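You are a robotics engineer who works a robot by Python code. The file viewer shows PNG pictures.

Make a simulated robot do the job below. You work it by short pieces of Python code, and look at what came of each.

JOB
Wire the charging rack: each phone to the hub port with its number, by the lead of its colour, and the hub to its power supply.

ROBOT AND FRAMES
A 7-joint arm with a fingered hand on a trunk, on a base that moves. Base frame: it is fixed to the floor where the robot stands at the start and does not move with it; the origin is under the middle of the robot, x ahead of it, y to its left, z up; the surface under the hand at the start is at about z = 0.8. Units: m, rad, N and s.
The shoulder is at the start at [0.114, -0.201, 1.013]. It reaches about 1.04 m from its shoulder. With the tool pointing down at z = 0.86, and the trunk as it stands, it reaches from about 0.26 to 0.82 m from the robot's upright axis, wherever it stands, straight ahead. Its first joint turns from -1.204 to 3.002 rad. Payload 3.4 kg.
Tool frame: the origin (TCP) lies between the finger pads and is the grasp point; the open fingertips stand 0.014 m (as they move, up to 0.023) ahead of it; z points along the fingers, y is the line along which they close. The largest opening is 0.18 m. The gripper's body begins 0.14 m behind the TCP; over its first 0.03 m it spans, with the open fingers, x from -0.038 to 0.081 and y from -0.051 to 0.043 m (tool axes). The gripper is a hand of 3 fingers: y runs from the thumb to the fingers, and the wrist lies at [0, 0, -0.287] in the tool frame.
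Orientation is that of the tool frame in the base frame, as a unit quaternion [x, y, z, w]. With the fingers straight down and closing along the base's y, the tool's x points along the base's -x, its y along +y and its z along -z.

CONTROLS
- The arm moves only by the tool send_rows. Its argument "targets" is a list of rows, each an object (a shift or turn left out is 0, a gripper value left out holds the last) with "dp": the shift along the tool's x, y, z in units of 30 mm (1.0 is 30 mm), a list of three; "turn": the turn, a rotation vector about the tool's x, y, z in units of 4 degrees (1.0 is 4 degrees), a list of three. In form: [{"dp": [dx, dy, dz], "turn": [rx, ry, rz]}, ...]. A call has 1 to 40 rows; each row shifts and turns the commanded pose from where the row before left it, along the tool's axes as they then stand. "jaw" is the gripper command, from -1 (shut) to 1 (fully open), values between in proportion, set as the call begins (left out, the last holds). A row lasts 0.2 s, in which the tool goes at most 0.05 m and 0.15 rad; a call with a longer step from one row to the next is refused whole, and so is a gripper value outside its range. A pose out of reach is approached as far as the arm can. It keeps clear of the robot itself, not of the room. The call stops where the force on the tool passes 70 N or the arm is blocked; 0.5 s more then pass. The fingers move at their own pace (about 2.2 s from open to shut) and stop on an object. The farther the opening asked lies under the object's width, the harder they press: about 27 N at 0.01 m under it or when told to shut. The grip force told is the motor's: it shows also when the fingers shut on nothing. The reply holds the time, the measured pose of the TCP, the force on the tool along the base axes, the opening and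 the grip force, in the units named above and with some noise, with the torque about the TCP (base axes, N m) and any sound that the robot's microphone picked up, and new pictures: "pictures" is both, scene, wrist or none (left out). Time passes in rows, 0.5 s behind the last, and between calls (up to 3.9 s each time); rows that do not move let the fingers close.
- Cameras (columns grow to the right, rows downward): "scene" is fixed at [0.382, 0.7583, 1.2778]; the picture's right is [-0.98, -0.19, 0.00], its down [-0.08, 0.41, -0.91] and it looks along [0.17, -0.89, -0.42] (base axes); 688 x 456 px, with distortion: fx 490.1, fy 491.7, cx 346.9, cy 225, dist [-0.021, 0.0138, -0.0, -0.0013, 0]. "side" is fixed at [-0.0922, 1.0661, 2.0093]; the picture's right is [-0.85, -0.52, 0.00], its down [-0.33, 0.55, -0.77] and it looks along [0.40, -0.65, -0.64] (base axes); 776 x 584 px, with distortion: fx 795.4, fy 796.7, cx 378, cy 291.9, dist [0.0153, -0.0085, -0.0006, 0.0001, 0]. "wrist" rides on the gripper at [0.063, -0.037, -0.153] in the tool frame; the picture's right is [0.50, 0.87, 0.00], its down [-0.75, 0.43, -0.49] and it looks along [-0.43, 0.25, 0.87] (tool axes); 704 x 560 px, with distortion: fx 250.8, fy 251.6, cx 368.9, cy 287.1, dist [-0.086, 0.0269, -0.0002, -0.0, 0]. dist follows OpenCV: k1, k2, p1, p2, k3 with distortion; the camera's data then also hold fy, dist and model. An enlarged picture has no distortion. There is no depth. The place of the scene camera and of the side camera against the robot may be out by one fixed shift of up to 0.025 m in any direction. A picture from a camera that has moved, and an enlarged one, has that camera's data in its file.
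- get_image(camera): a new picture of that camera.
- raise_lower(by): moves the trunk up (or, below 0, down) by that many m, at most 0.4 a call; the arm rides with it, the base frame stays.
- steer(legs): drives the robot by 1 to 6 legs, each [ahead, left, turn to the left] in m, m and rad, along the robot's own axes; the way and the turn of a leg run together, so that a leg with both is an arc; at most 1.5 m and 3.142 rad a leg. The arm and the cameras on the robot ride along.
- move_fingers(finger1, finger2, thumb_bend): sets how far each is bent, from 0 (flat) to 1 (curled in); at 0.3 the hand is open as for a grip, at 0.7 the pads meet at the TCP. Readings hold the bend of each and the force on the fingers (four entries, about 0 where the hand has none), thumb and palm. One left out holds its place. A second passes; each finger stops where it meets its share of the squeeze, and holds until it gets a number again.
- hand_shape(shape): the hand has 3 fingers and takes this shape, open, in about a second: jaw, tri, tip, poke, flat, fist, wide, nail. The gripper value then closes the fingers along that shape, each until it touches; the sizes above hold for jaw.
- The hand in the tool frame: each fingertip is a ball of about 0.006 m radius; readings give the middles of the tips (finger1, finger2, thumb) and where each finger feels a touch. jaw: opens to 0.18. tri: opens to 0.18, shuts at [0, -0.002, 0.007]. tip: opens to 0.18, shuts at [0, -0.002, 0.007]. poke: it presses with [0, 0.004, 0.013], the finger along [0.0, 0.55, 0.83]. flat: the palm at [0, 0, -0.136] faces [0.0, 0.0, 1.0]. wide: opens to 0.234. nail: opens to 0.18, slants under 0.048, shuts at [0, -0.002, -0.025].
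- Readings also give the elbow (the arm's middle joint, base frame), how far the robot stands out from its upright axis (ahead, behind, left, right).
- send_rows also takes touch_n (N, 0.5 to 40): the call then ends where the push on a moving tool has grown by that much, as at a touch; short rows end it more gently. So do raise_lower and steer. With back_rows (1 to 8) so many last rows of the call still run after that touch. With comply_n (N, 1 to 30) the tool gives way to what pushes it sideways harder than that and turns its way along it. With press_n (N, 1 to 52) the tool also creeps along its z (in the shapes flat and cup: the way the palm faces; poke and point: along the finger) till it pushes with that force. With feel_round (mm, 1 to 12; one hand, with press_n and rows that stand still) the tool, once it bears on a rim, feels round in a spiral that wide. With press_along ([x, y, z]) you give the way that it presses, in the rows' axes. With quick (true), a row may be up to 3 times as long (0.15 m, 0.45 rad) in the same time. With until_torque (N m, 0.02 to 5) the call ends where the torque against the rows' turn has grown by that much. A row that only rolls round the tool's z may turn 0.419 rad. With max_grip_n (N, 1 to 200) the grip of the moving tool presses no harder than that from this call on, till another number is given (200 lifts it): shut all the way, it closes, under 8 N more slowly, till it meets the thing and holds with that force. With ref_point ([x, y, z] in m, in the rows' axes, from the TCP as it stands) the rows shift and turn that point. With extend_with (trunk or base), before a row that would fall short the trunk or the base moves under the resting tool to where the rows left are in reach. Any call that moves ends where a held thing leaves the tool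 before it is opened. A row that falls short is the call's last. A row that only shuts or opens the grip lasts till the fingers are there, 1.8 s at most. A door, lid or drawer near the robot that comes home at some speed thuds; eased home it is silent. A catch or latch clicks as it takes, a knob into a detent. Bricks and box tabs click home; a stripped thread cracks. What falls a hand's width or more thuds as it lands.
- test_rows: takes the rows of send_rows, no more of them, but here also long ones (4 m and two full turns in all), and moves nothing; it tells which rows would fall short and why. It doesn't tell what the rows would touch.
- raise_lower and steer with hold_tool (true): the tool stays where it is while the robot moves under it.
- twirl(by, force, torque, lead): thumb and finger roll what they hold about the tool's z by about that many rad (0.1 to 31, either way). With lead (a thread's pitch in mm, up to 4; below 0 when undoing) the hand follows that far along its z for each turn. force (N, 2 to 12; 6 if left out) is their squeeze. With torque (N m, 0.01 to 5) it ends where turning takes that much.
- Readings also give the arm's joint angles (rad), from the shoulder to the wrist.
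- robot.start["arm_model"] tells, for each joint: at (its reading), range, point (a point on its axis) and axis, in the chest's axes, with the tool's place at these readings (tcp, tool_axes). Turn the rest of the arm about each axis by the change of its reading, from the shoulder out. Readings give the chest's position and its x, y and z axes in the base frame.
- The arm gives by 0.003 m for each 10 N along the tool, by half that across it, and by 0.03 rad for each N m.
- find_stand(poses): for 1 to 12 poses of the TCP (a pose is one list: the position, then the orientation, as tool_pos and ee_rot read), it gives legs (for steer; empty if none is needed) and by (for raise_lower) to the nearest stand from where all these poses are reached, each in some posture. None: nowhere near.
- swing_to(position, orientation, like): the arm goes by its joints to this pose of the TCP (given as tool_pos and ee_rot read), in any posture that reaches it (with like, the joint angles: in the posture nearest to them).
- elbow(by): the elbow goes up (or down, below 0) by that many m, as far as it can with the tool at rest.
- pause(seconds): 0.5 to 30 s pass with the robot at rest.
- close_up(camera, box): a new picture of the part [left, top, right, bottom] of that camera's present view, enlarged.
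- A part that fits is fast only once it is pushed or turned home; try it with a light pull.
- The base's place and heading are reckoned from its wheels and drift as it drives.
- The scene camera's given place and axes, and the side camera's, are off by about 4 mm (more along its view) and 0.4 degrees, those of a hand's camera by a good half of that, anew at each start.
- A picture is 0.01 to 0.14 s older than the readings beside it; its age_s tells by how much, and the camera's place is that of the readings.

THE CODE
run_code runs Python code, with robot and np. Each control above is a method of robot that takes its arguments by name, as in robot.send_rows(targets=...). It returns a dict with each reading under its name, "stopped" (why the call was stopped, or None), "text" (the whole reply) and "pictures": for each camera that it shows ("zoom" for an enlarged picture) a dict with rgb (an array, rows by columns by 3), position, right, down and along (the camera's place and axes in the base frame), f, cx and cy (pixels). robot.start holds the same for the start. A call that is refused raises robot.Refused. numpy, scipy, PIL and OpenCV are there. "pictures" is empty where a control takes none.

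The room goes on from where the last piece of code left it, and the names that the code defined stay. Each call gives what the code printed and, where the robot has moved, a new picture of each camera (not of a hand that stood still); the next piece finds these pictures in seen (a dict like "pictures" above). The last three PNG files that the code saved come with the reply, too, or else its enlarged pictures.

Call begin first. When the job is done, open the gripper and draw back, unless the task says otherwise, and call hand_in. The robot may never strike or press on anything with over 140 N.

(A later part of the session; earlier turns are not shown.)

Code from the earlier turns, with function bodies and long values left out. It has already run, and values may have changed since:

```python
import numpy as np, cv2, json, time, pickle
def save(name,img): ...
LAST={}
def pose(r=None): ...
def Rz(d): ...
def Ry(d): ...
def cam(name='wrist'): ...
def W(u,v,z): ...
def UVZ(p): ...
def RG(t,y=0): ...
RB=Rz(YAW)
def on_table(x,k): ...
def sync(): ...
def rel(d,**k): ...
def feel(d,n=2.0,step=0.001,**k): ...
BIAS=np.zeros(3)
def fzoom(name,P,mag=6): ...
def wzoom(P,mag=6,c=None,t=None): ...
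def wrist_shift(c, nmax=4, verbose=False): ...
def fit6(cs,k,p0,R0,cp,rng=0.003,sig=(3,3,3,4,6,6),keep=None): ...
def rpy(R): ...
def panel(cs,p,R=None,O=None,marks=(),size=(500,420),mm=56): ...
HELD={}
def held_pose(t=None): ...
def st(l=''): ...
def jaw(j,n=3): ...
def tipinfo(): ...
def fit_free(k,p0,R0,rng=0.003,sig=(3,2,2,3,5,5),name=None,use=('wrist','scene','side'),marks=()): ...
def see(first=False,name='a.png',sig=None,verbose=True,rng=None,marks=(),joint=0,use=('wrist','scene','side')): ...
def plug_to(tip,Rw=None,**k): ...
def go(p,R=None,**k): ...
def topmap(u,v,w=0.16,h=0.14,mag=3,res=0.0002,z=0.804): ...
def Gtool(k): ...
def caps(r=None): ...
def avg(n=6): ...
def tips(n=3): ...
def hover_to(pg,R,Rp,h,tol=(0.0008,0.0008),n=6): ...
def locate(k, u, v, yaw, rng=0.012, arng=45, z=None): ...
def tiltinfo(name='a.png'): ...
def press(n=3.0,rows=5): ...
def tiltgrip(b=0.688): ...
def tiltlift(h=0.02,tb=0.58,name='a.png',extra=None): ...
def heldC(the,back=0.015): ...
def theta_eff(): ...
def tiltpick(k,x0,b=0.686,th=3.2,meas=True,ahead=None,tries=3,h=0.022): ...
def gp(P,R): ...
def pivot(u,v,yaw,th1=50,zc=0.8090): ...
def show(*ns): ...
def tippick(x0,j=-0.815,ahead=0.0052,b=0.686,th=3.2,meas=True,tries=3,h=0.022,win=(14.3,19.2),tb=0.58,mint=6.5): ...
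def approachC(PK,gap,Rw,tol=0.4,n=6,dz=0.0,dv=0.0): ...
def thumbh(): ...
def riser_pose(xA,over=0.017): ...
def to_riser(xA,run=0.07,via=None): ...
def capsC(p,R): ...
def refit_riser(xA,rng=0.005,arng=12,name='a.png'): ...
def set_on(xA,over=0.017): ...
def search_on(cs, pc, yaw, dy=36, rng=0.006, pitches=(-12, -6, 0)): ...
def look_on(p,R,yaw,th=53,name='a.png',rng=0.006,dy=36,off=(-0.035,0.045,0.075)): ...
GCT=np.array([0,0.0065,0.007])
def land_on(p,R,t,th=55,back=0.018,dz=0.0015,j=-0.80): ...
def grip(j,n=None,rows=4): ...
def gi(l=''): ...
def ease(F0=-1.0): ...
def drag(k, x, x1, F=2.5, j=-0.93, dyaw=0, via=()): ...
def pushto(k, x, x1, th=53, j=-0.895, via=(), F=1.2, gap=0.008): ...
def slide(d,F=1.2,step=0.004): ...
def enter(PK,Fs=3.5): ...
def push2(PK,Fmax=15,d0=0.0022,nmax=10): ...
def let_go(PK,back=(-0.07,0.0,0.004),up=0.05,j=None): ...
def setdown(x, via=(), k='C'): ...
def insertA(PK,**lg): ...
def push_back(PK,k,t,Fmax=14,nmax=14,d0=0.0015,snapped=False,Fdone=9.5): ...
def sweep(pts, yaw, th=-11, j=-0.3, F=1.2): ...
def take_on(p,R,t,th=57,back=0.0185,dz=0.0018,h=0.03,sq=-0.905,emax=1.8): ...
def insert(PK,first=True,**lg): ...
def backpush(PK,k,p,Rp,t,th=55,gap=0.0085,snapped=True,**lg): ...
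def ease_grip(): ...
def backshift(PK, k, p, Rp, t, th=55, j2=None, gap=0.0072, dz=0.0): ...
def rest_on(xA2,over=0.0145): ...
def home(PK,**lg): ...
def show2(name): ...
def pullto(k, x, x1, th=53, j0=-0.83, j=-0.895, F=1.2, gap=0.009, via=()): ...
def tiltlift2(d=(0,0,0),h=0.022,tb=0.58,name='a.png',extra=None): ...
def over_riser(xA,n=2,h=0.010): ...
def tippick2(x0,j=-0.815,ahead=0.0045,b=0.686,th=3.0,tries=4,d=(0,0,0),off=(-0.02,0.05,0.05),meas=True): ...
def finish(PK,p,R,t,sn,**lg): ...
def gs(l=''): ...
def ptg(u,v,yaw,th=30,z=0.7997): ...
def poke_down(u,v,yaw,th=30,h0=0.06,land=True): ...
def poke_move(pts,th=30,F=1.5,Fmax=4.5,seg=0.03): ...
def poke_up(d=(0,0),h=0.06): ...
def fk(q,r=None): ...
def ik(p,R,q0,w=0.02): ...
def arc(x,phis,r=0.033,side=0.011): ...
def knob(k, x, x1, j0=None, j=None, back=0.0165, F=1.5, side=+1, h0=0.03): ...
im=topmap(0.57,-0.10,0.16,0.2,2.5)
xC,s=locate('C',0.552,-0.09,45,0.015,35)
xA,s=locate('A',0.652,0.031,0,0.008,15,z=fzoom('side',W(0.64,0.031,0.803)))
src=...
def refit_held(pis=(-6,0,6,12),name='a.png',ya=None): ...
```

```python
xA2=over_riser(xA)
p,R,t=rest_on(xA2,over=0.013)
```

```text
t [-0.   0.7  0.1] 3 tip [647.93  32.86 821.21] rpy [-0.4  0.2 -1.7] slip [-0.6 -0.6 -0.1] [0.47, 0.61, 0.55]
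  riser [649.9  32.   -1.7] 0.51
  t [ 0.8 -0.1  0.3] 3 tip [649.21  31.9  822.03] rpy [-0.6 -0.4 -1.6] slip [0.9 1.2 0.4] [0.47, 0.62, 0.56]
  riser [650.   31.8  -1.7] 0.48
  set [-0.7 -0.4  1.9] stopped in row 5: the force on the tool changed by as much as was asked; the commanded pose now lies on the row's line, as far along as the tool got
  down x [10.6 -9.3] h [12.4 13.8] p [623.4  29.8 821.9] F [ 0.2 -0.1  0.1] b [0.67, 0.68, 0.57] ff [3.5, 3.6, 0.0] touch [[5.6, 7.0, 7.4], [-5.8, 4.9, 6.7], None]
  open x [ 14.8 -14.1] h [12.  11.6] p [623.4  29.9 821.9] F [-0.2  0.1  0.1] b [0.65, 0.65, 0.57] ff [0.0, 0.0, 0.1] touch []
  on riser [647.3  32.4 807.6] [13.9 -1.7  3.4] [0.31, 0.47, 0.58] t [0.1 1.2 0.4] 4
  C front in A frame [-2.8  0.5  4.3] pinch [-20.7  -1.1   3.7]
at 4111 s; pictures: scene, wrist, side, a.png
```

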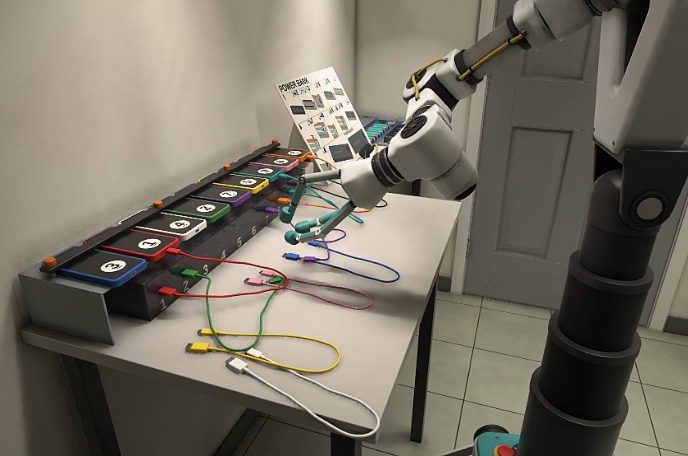

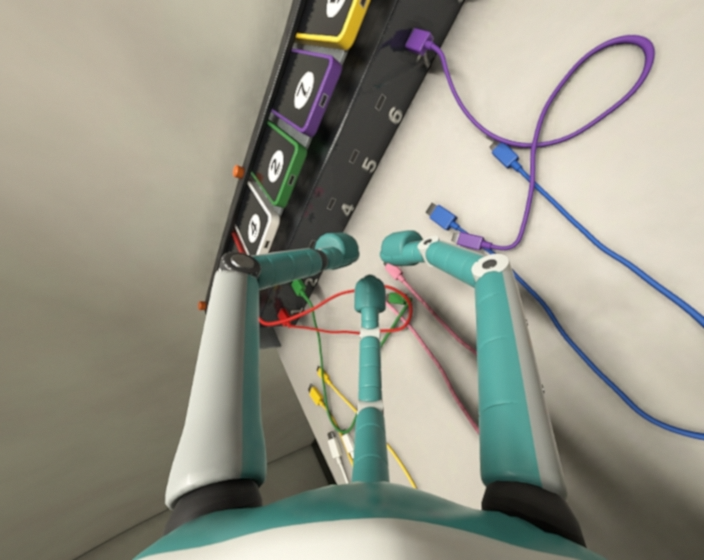

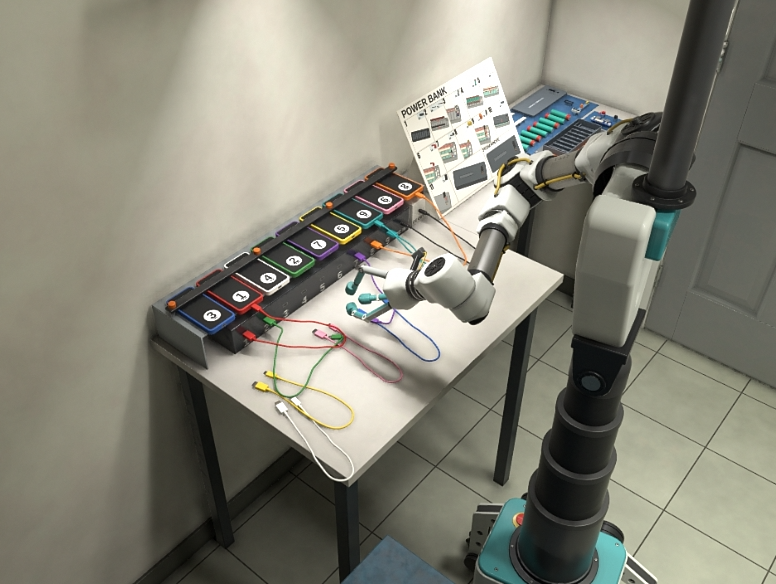

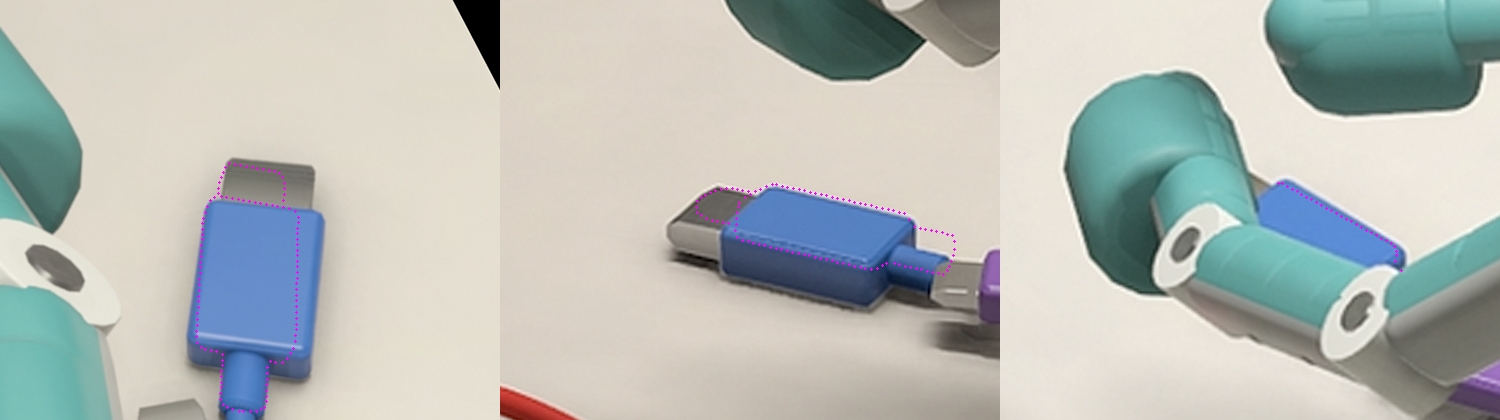

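```python
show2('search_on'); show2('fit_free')
Rt=RG(45,20); go(W(0.60,0.10,0.885)-BIAS,Rt,w=0.8)
c=cam(); t,n=wrist_shift(c); ctr=W(0.603,0.036,0.807)
cs=[wzoom(ctr,6,c,t),fzoom('scene',ctr),fzoom('side',ctr)]; best=[]
for du in (-0.004,0,0.004):
  for dv in (-0.004,0,0.004):
    Rn=RB@Rz(22)@Ry(-4); pn=W(0.610+du,0.040+dv,0.8075)
    p,R,q,O=fit6(cs,'C',pn,Rn,caps(),rng=0.0018,sig=(4,4,3,8,8,8)); best.append((sum(x[1] for x in q),p,R,O,q))
s,p,R,O,q=max(best,key=lambda b:b[0]); print(np.round(UVZ(p)*1000,1),rpy(R),[x[1] for x in q],np.round(UVZ(t)*1000,1),n); save('a.png',panel(cs,p,R,O,mm=110))
```

```text
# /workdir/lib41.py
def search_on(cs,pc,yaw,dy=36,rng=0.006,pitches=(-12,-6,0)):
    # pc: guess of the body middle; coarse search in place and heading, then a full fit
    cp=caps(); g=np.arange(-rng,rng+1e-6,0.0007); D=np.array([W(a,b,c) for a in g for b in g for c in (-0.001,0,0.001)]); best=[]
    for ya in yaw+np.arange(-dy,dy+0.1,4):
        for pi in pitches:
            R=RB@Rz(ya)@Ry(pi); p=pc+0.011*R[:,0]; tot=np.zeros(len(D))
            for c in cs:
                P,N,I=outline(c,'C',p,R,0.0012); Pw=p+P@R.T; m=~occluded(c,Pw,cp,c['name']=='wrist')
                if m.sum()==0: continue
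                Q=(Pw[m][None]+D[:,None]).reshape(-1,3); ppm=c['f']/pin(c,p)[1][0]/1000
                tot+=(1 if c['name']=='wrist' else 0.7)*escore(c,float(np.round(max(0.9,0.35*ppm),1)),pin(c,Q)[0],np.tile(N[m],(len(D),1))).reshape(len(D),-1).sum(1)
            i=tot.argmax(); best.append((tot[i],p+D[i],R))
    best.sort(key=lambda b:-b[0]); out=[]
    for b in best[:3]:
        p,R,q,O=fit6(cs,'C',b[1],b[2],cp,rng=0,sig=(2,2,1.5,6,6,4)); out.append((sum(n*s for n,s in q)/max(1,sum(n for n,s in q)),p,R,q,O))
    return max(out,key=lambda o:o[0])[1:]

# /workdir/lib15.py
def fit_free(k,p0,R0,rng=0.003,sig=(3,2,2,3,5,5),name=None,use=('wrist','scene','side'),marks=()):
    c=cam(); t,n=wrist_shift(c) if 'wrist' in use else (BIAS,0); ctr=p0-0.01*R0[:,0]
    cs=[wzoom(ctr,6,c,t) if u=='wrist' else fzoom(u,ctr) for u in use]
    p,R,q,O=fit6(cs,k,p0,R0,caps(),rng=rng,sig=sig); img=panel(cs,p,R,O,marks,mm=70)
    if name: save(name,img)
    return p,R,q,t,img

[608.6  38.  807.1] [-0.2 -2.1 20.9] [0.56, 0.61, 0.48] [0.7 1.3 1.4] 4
at 4114 s; pictures: scene, wrist, side, a.png
```

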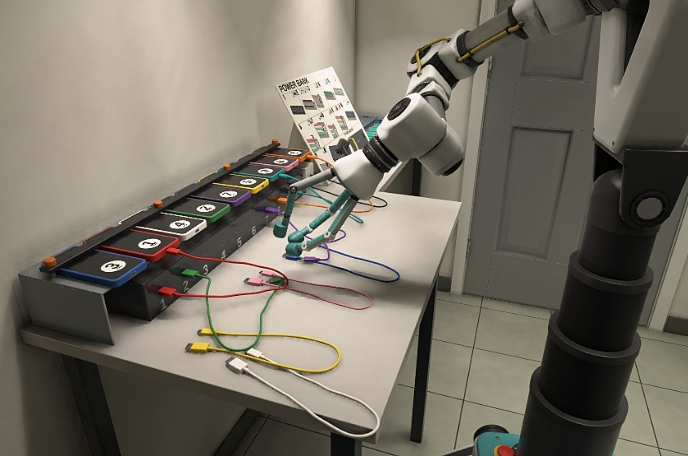

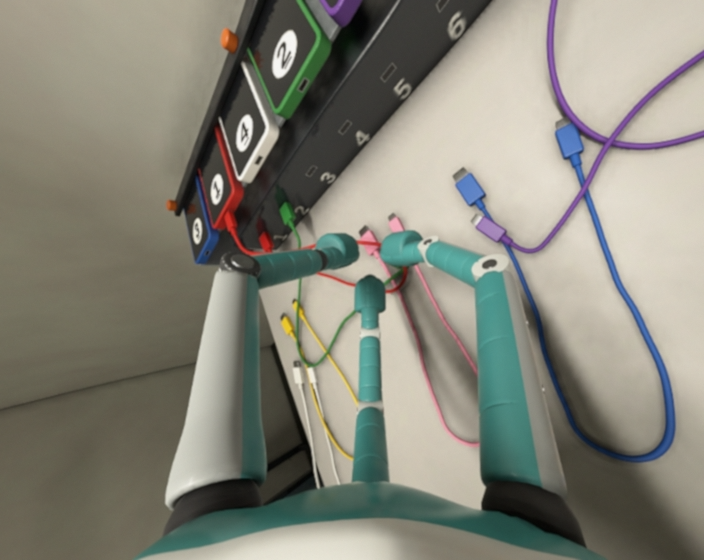

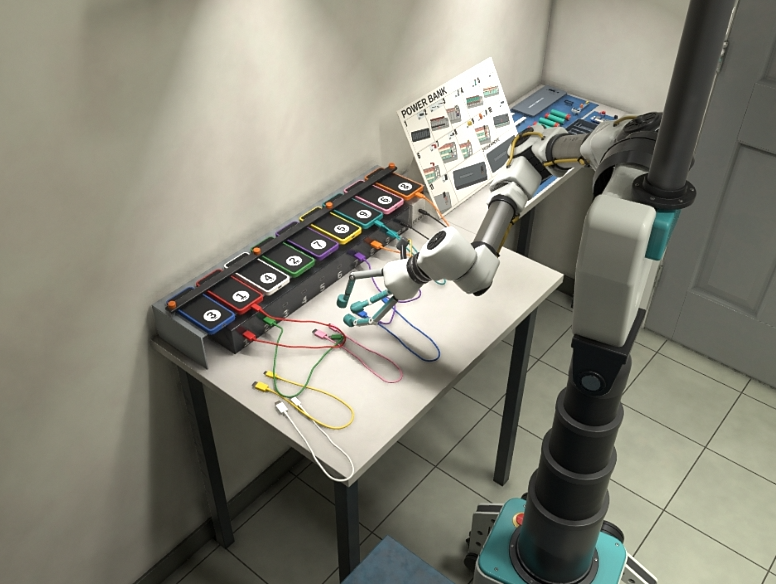

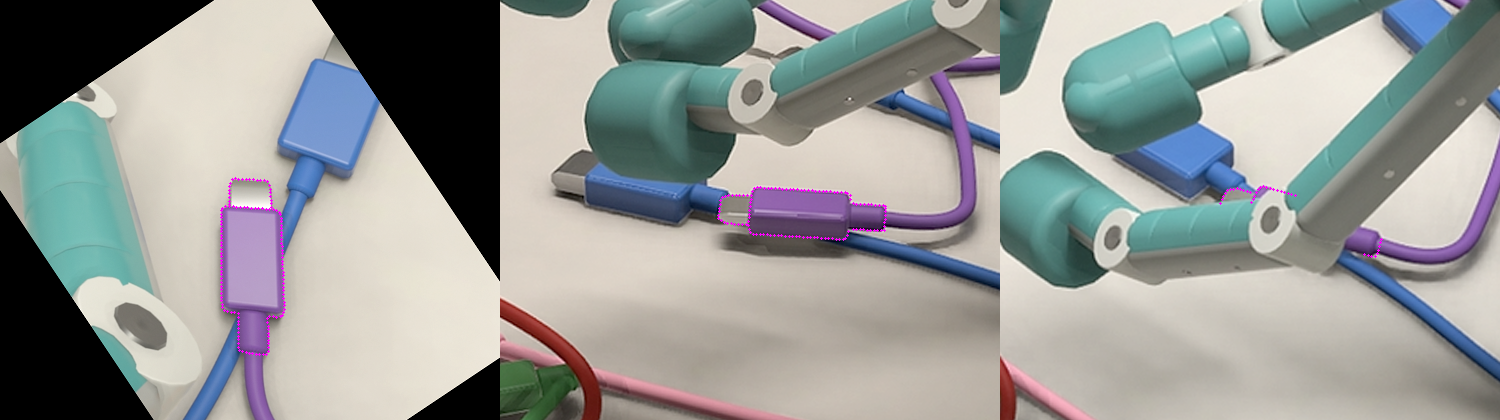

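```python
print(GCT)
k='C'; yaw=rpy(R)[2]; Rt=RG(49,yaw); back=0.018; Gw=p-back*R[:,0]; Gw[2]=0.8078
tt=np.array([t[0],t[1],0])*0.6; pg=Gw-tt-Rt@GCT; Rp=RB@Rz(yaw)
HELD.clear(); HELD.update(k=k,Gw=Gw,back=back,Rp0=Rt.T@R,pg=pg,Rp=Rp)
jaw(-0.80); go(pg+[0,0,0.035],Rt,step=0.01,w=0); hover_to(pg,Rt,Rp,0.011,(0.0013,0.0007))
s=feel([0,0,-0.014],1.2); e=Rp.T@(pose()[0]-pg)*1000; print('  landed',np.round(e,1),tipinfo()); st('  touch')
p2,R2,q,t2,img=fit_free('C',p,R,rng=0.0018,sig=(2,2,2,6,6,6),name='a.png'); pt,Rtt=pose()
print(np.round(UVZ(p2)*1000,1),rpy(R2),[x[1] for x in q],'tips',np.round((pt+t2+tips(2)@Rtt.T-p2)@R2*1000,1).tolist())
```

```text
[0.     0.0065 0.007 ]
  landed [ 0.6 -0.   0.2] x [ 12.8 -13.7] h [6.7 8.4]
  touch p [591.   30.6 817.5] F [-0.  -0.2  0.5] b [0.66, 0.66, 0.66] ff [0.6, 0.5, 0.1] touch [[10.7, 11.4, 14.4], [-11.1, 10.9, 14.7], None]
[607.5  38.4 806.2] [  4.9 -11.7  18.9] [0.15, 0.29, 0.24] tips [[-14.2, -13.3, 6.3], [-15.7, 12.4, 4.6], [1.6, 0.7, 19.6]]
at 4126 s; pictures: scene, wrist, side, a.png
```

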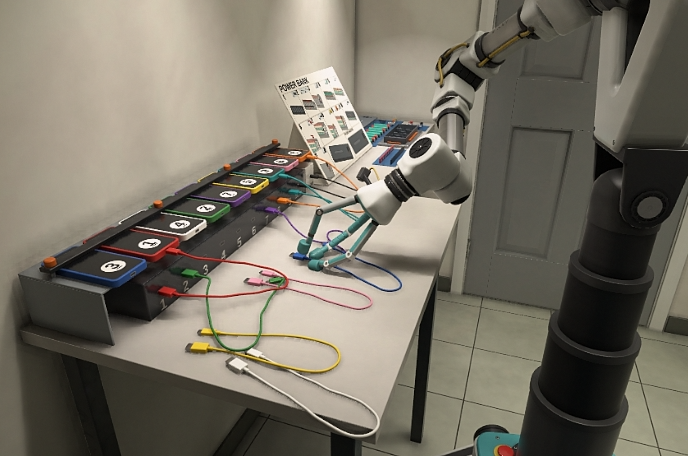

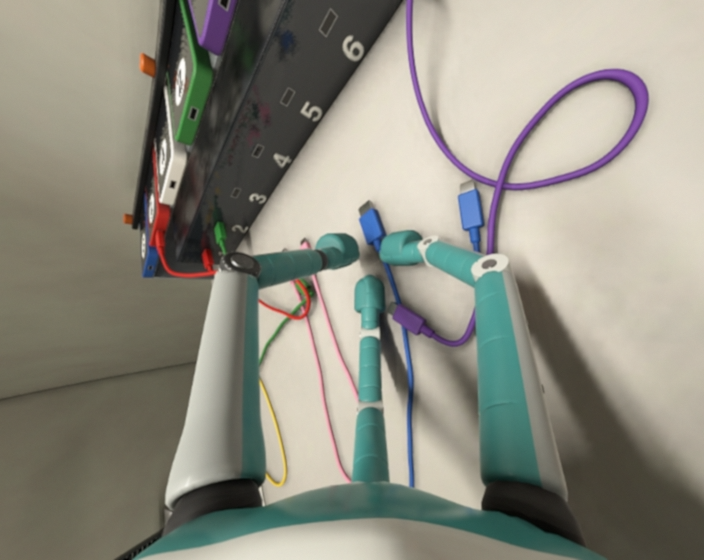

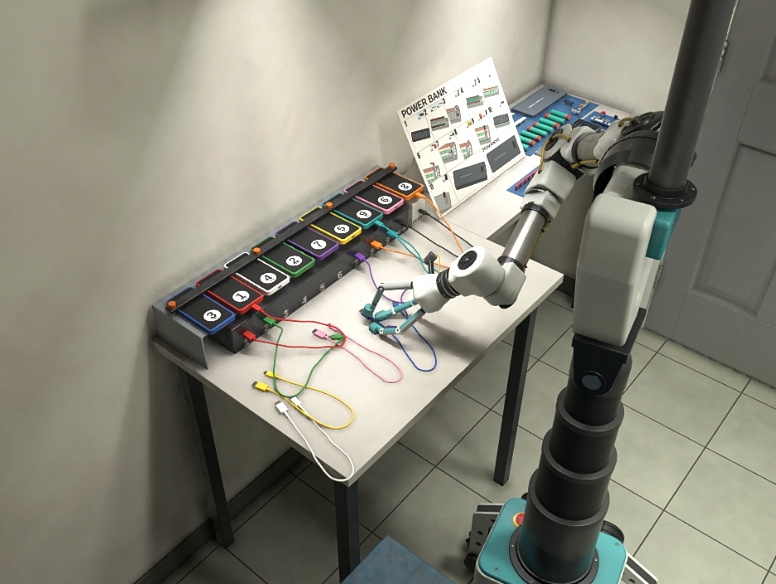

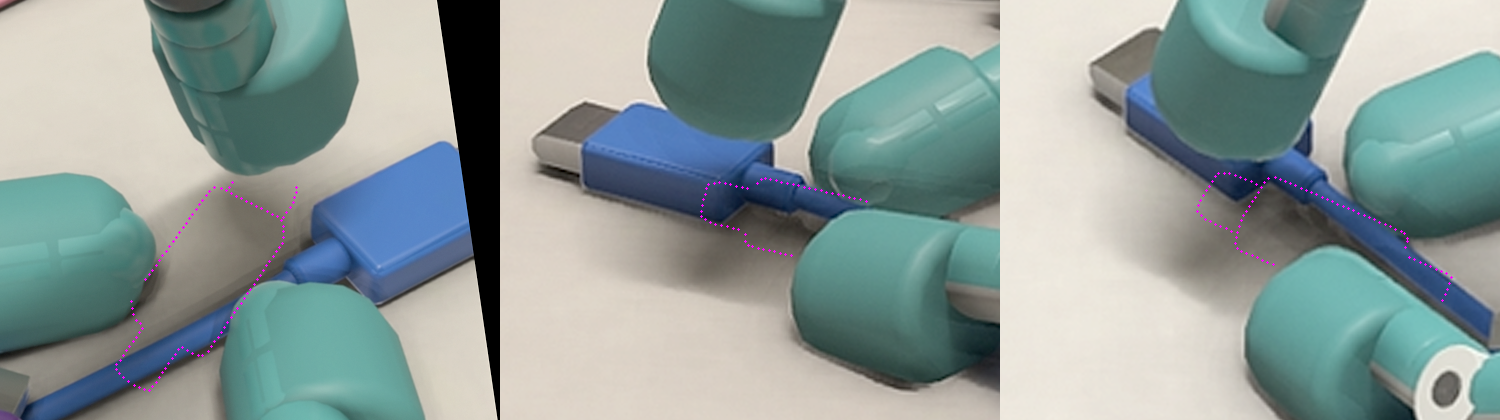

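```python
HELD.clear(); sync(); rel([0,0,0.012],step=0.003,w=0,soft=True,lrn=False); rel([0,0,0.035],step=0.008,w=0,soft=True)
go(W(0.60,0.11,0.90),RG(35,0),w=0.8)
im=topmap(0.60,-0.02,0.24,0.24,2.2); save('a.png',im)
```

```text
at 4132 s; pictures: scene, wrist, side, a.png
```

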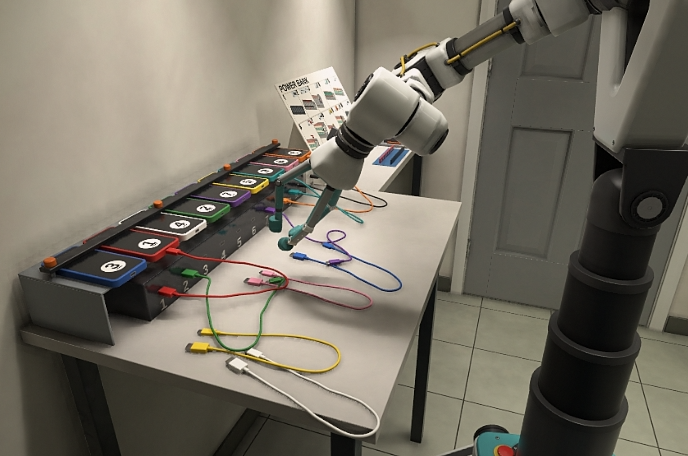

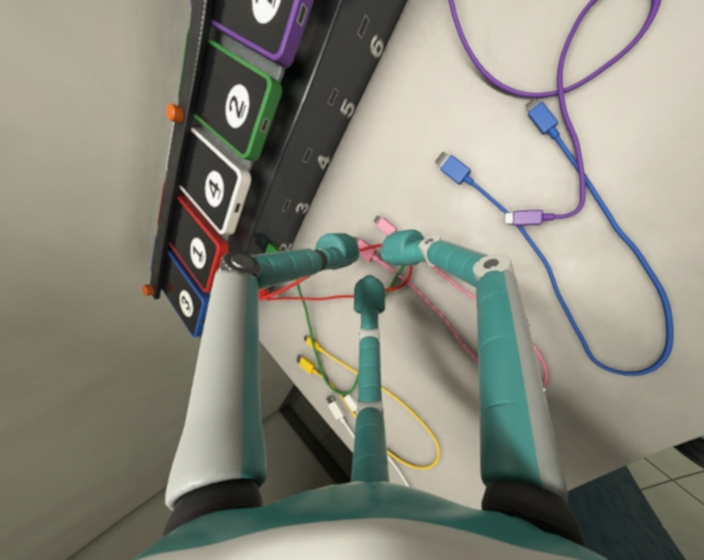

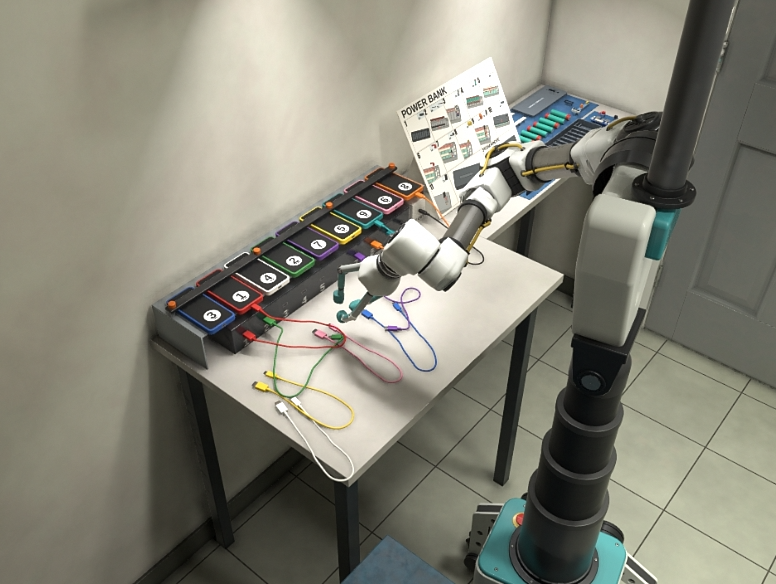

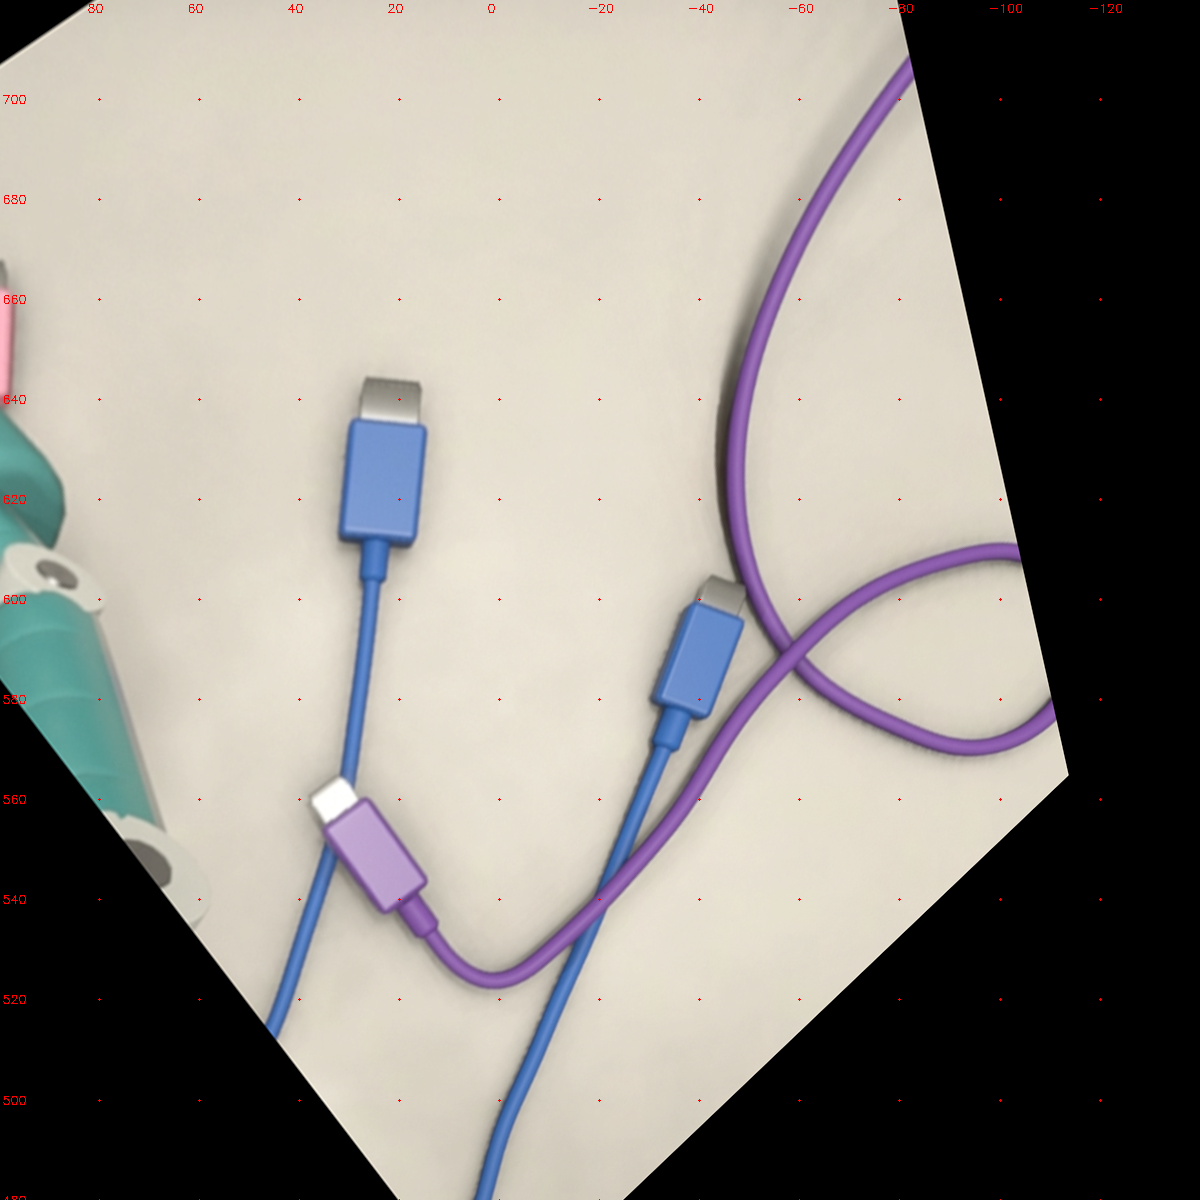

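```python
src='''
def fit_any(k,u,v,yaw,zs=(0.8035,0.807),pis=(-10,0),d=0.003,name='a.png',mm=100):
    c=cam(); t,n=wrist_shift(c); a=RB@Rz(yaw)[:,0]; ctr=W(u,v,np.mean(zs))-0.008*a
    cs=[wzoom(ctr,6,c,t),fzoom('scene',ctr),fzoom('side',ctr)]; best=[]
    for z in zs:
        for pi in pis:
            for du,dv in ((0,0),(d,0),(-d,0),(0,d),(0,-d)):
                p,R,q,O=fit6(cs,k,W(u+du,v+dv,z),RB@Rz(yaw)@Ry(pi),caps(),rng=0.0012,sig=(4,4,3,8,8,8)); best.append((sum(x[1] for x in q if x[0]>8),p,R,O,q))
    s,p,R,O,q=max(best,key=lambda b:b[0]); print('  pose',np.round(UVZ(p)*1000,1),rpy(R),[x[1] for x in q],np.round(UVZ(t)*1000,1),n)
    if name: save(name,panel(cs,p,R,O,mm=mm))
    return p,R,t
'''
open('/workdir/lib56.py','w').write(src); exec(src)
p,R,t=fit_any('C',0.555,0.031,37,zs=(0.807,))
```

```text
pose [558.6  32.8 806.2] [ 1.3 -1.6 36.3] [0.57, 0.63, 0.61] [1.2 1.1 1.9] 4
at 4132 s; pictures: a.png
```

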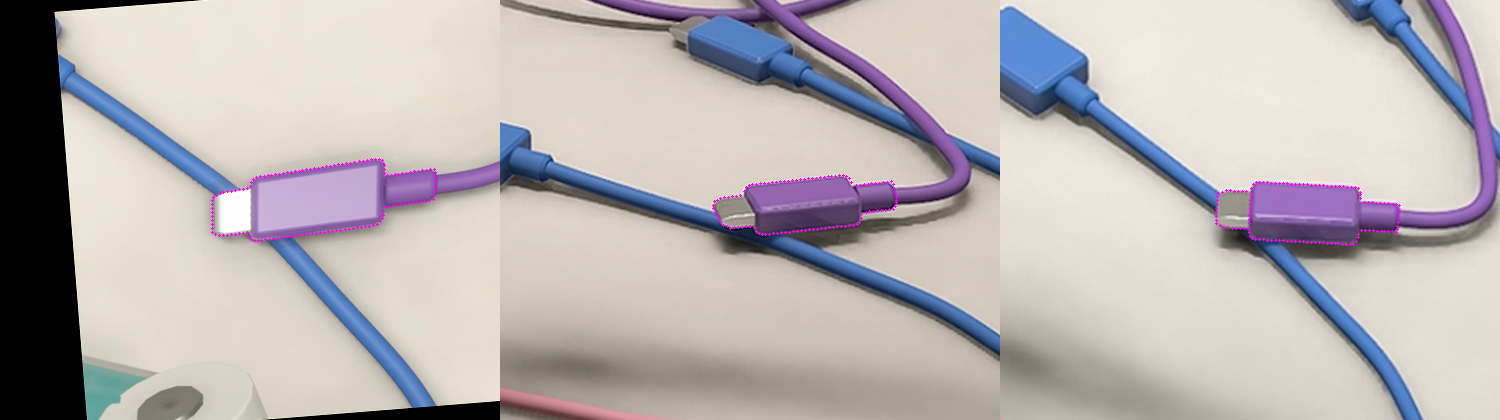

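```python
src='''
def land_tab(p,R,t,th=40,back=0.018,j=-0.83,F=1.5):
    k='C'; yaw=rpy(R)[2]; Rt=RG(th,yaw); Gw=p-back*R[:,0]; Gw[2]=0.8078
    tt=np.array([t[0],t[1],0])*0.6; pg=Gw-tt-Rt@GCT; Rp=RB@Rz(yaw)
    HELD.clear(); HELD.update(k=k,Gw=Gw,back=back,Rp0=Rt.T@R,pg=pg,Rp=Rp)
    jaw(j); go(pg+[0,0,0.035],Rt,step=0.01,w=0); hover_to(pg,Rt,Rp,0.011,(0.0013,0.0007))
    s=feel([0,0,-0.014],F); e=Rp.T@(pose()[0]-pg)*1000; print('  landed',np.round(e,1),tipinfo()); st('  touch')
    p2,R2,q,t2,img=fit_free('C',p,R,rng=0.0018,sig=(2,2,2,6,6,6),name='a.png'); pt,Rtt=pose()
    print('  plug',np.round(UVZ(p2)*1000,1),rpy(R2),[x[1] for x in q],'tips',np.round((pt+t2+tips(2)@Rtt.T-p2)@R2*1000,1).tolist())
    return p2,R2,t2
'''
open('/workdir/lib57.py','w').write(src); exec(src)
Rt=RG(40,36); q,e=ik(W(0.54,0.02,0.85),Rt,LAST['joint angles']); print(np.round(q,2),e)
p2,R2,t2=land_tab(p,R,t)
```

```text
[ 0.88  1.04 -1.84  2.32 -0.06 -1.   -1.74] 0.0003109398020195227
  landed [1.6 0.6 0.7] x [ 12.4 -11.4] h [8.4 8.7]
  touch p [544.7  23.3 818. ] F [0.2 0.4 0.7] b [0.67, 0.67, 0.66] ff [0.1, 0.5, 0.1] touch [None, [-8.8, 10.5, 12.5], None]
  plug [557.2  35.1 804.8] [ 6.2 -1.2 37.3] [0.18, 0.29, 0.23] tips [[-16.9, -12.7, 6.0], [-14.3, 11.2, 3.1], [1.1, 0.7, 18.3]]
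at 4143 s; pictures: scene, wrist, side, a.png
```

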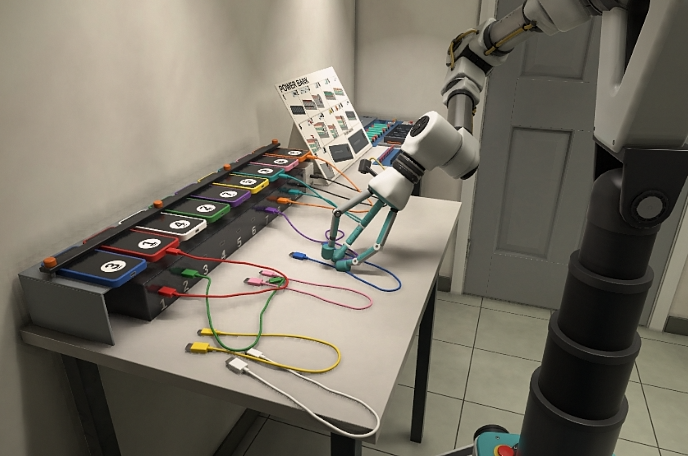

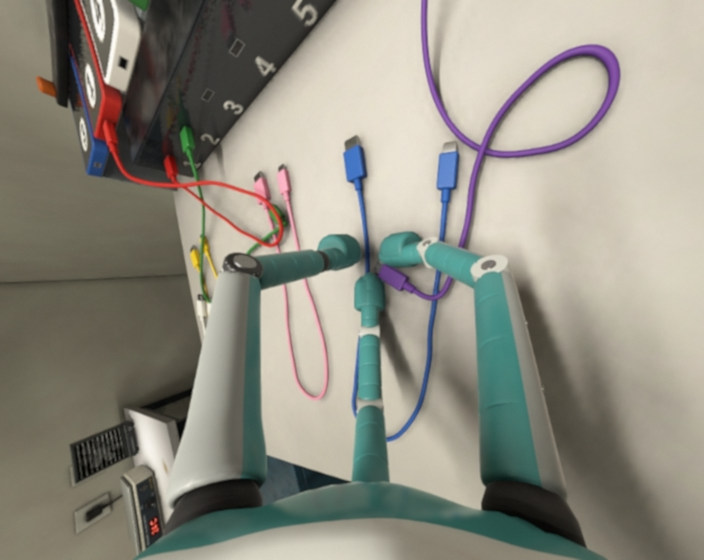

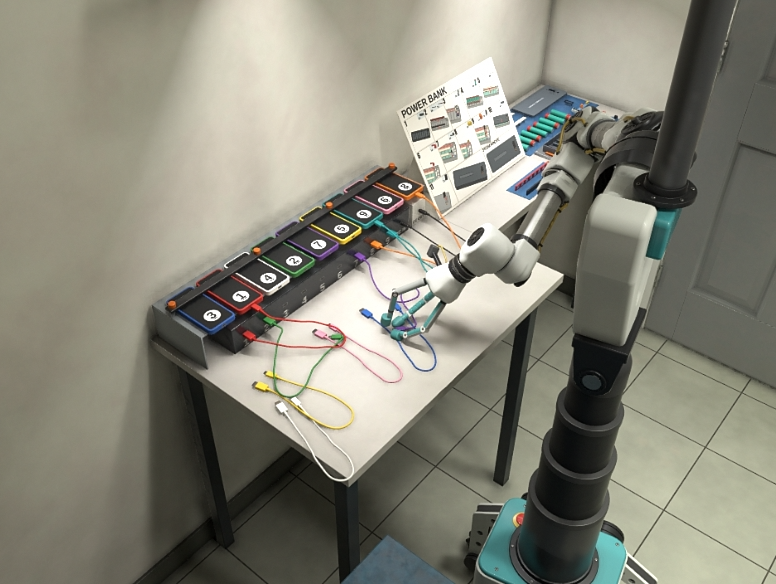

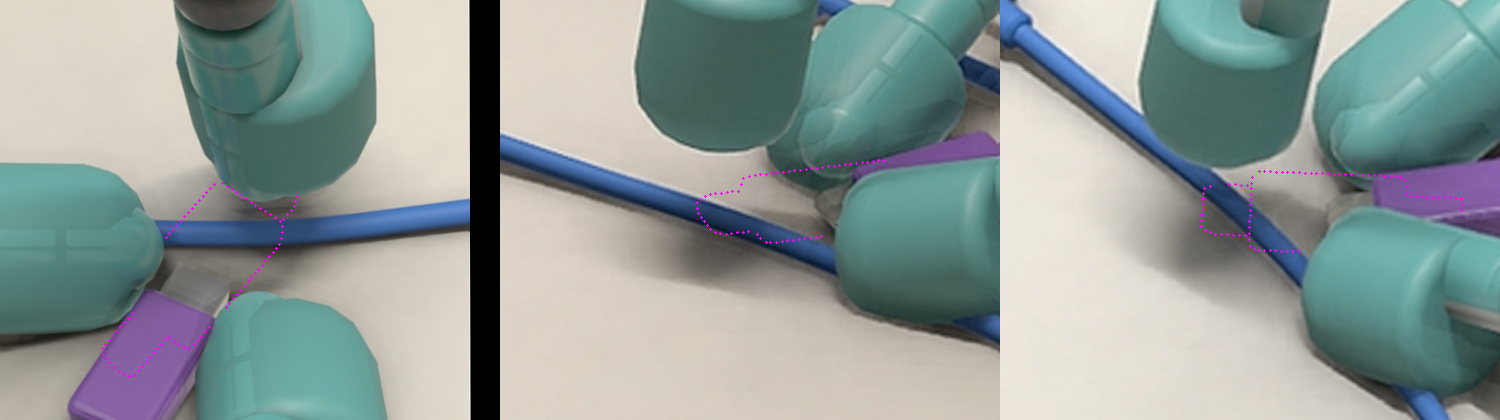

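```python
Rp=HELD['Rp']; HELD.clear(); sync(); jaw(-0.895,3)
rel(-0.009*Rp[:,0]-0.001*Rp[:,1],step=0.002,w=0,soft=True,lrn=False); jaw(-0.80,3)
rel([0,0,0.012],step=0.003,w=0,soft=True,lrn=False); rel([0,0,0.025],step=0.008,w=0,soft=True)
go(W(0.55,0.08,0.87),RG(8,20),w=0.8)
im=topmap(0.55,0.0,0.16,0.16,3); save('a.png',im)
```

```text
at 4152 s; pictures: scene, wrist, side, a.png
```

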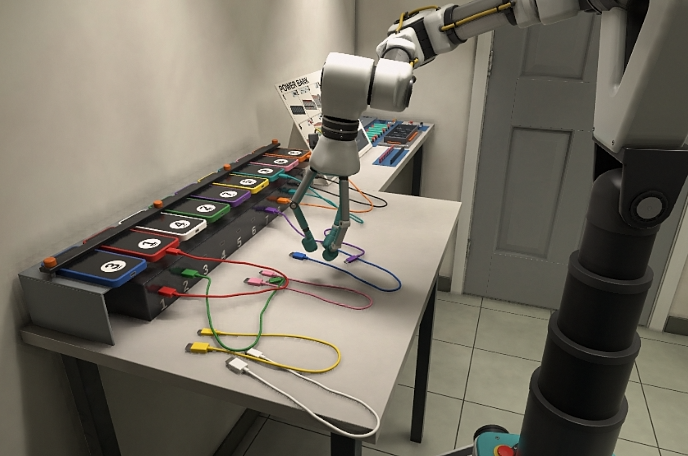

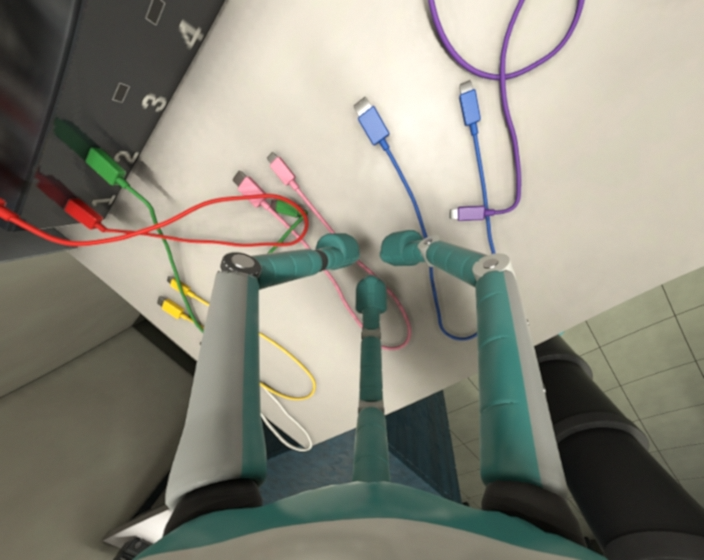

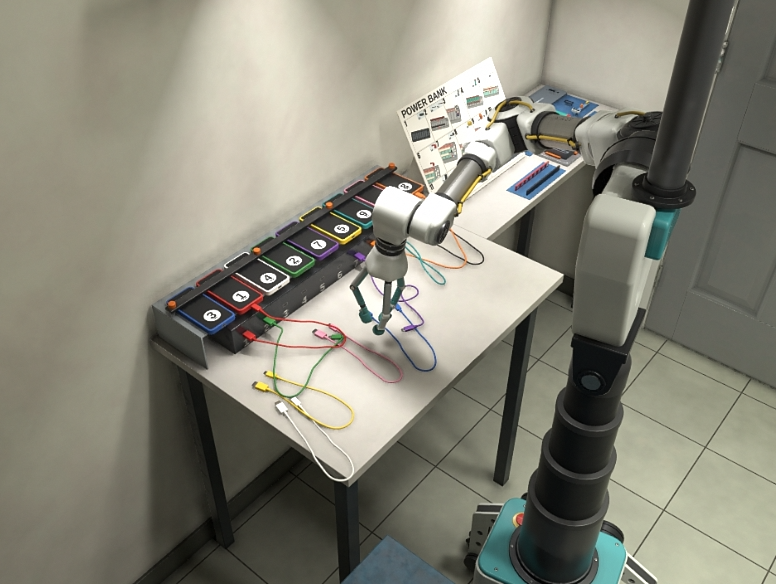

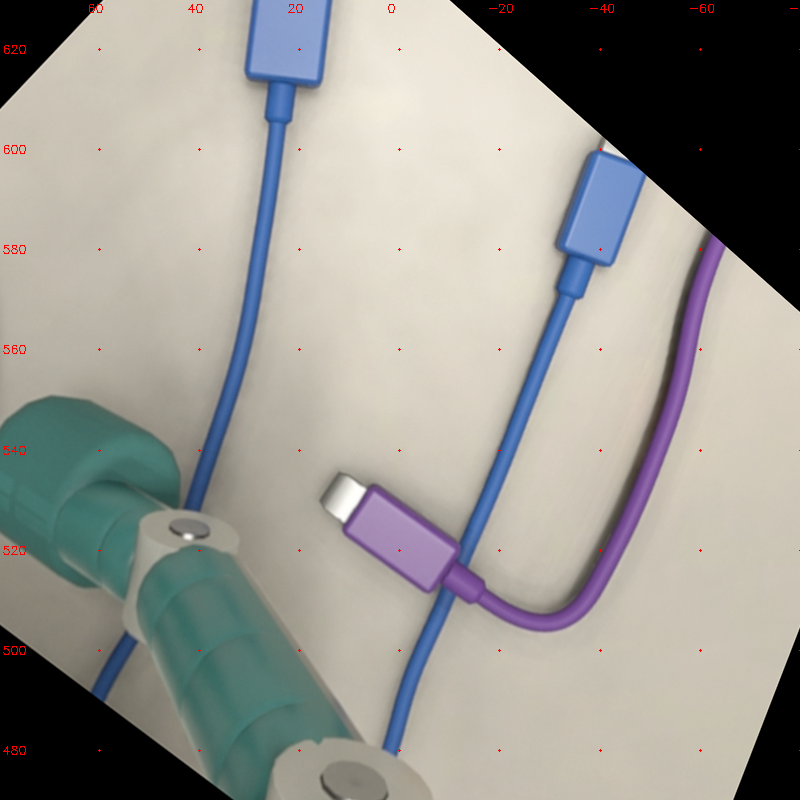

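```python
jaw(-0.835); p,R,t=fit_any('C',0.529,0.008,57,zs=(0.8035,),pis=(5,),name=None)
x=np.r_[UVZ(p-np.array([t[0],t[1],0])*0.6)[:2],rpy(R)[2]]
j=-0.835; th=3; T=tips(4); nail=np.array([0,T[2,1]-0.0004,0.0143]); pb,Rp=on_table(x,'C'); Rh=RG(th,x[2]); N=pb+0.0042*Rp[:,0]; N[2]=0.8025; pg=N-BIAS-Rh@nail
go(pg+[0,0,0.035],Rh,step=0.01); hover_to(pg,Rh,Rp,0.014,(0.002,0.002))
p,R,q,t,img=fit_free('C',p,R,rng=0.0012,sig=(2,2,2,4,4,4)); pt,Rt=pose(); print(rpy(R),[a[1] for a in q],'tips',np.round((pt+t+tips(2)@Rt.T-p)@Rp*1000,1).tolist(),np.round(UVZ(t)*1000,1))
save('a.png',img)
```

```text
no sockets seen
  pose [528.9   9.  802.8] [ 3.9  7.4 55.2] [0.5, 0.52, 0.51] [0. 0. 0.] 0
no sockets seen
[ 4.2  5.3 54.9] [0.48, 0.34, 0.38] tips [[-18.0, -10.8, 20.9], [-18.1, 11.7, 21.4], [3.2, 1.0, 20.8]] [0. 0. 0.]
at 4161 s; pictures: scene, wrist, side, a.png
```

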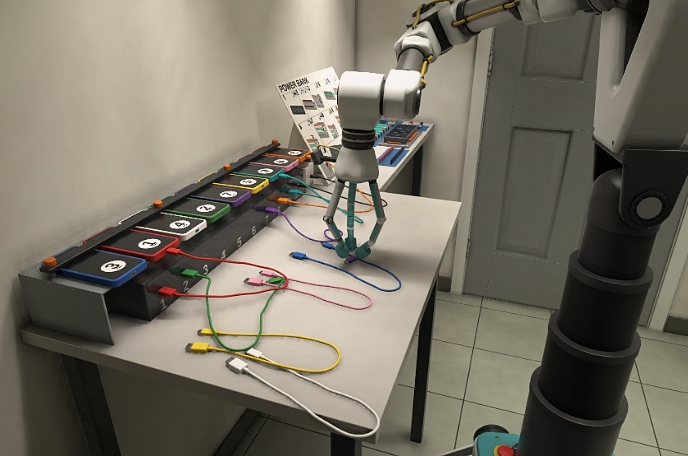

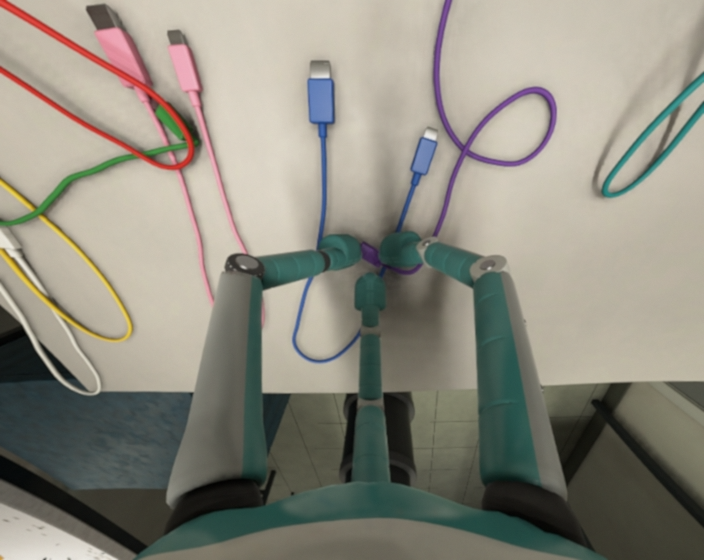

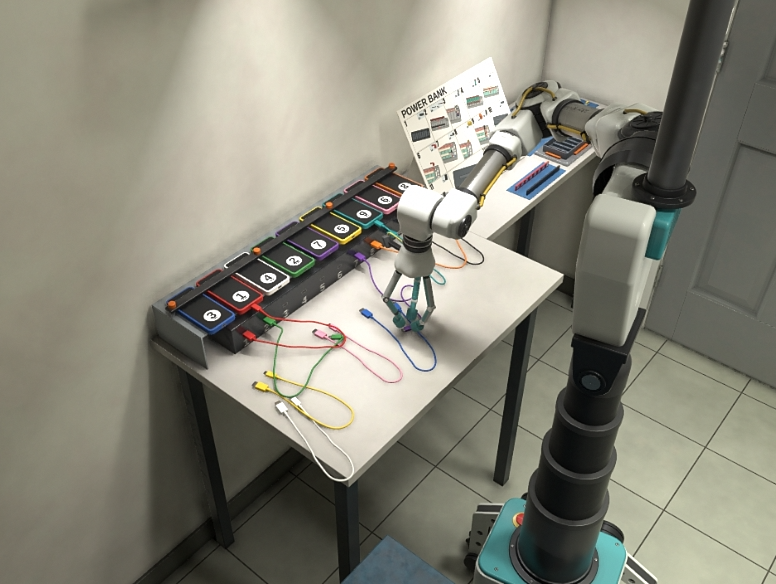

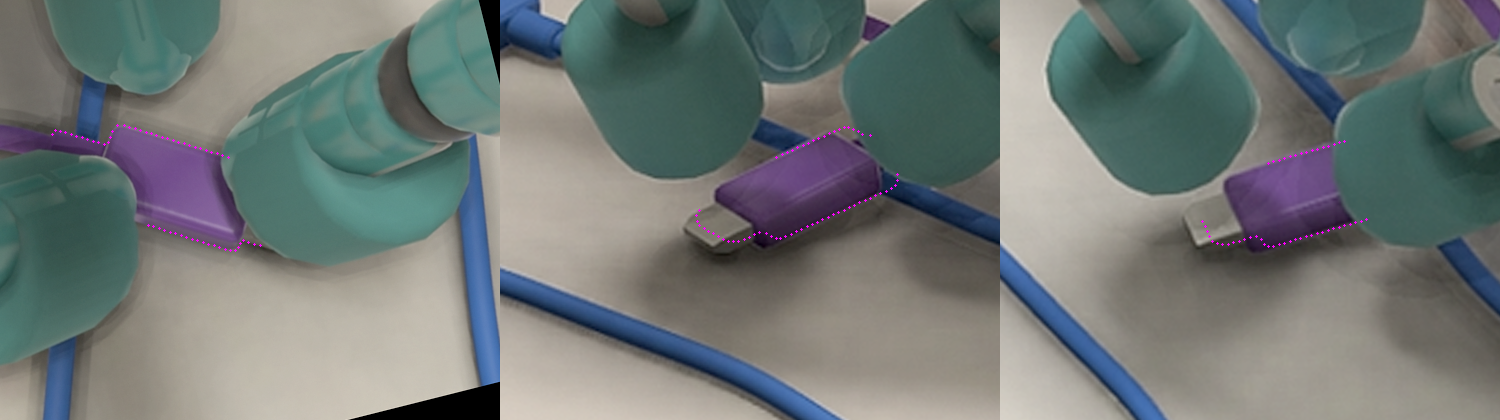

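```python
pg=pg+0.001*Rp[:,0]; hover_to(pg,Rh,Rp,0.008)
feel([0,0,-0.014],2.0); e=Rp.T@(pose()[0]-pg)*1000; print('  landed',np.round(e,1),tipinfo()); st('  touch')
HELD.clear(); HELD.update(k='C',x=x,Gw=pb-0.015*Rp[:,0]+[0,0,0.004],Rp=Rp,pb=pb)
press(3.0); gi('  pressed '+tipinfo())
p,R,t,L,img=tiltinfo('a.png')
```

```text
landed [-0.4  0.   1.3] x [ 11.5 -12.3] h [ 9.2 10.3]
  touch p [522.6   0.1 817.3] F [-0.1  0.3  0.3] b [0.66, 0.67, 0.67] ff [0.2, 0.3, 0.9] touch [None, None, [-0.4, -9.6, 11.2]]
  pressed x [ 11.3 -12.3] h [8.5 8.7] tips [[11.3, 7.2, 7.1], [-12.3, 6.9, 6.9], [0.5, -14.1, 7.9]] ff [0.9, 0.9, 1.4] w 0.0136 gf 0.1 F [-0.2 -0.3  2.8] touch [[8.7, 9.9, 13.1], [-9.2, 8.8, 13.3], [-0.2, -10.9, 11.6]]
no sockets seen
  tilt [ 4.2 15.4 55.5] [0.49, 0.44, 0.43] tips in plug frame [[-16.3, -10.0, 2.0], [-15.9, 13.6, 0.6], [3.8, 1.0, 7.8]]
at 4169 s; pictures: scene, wrist, side, a.png
```

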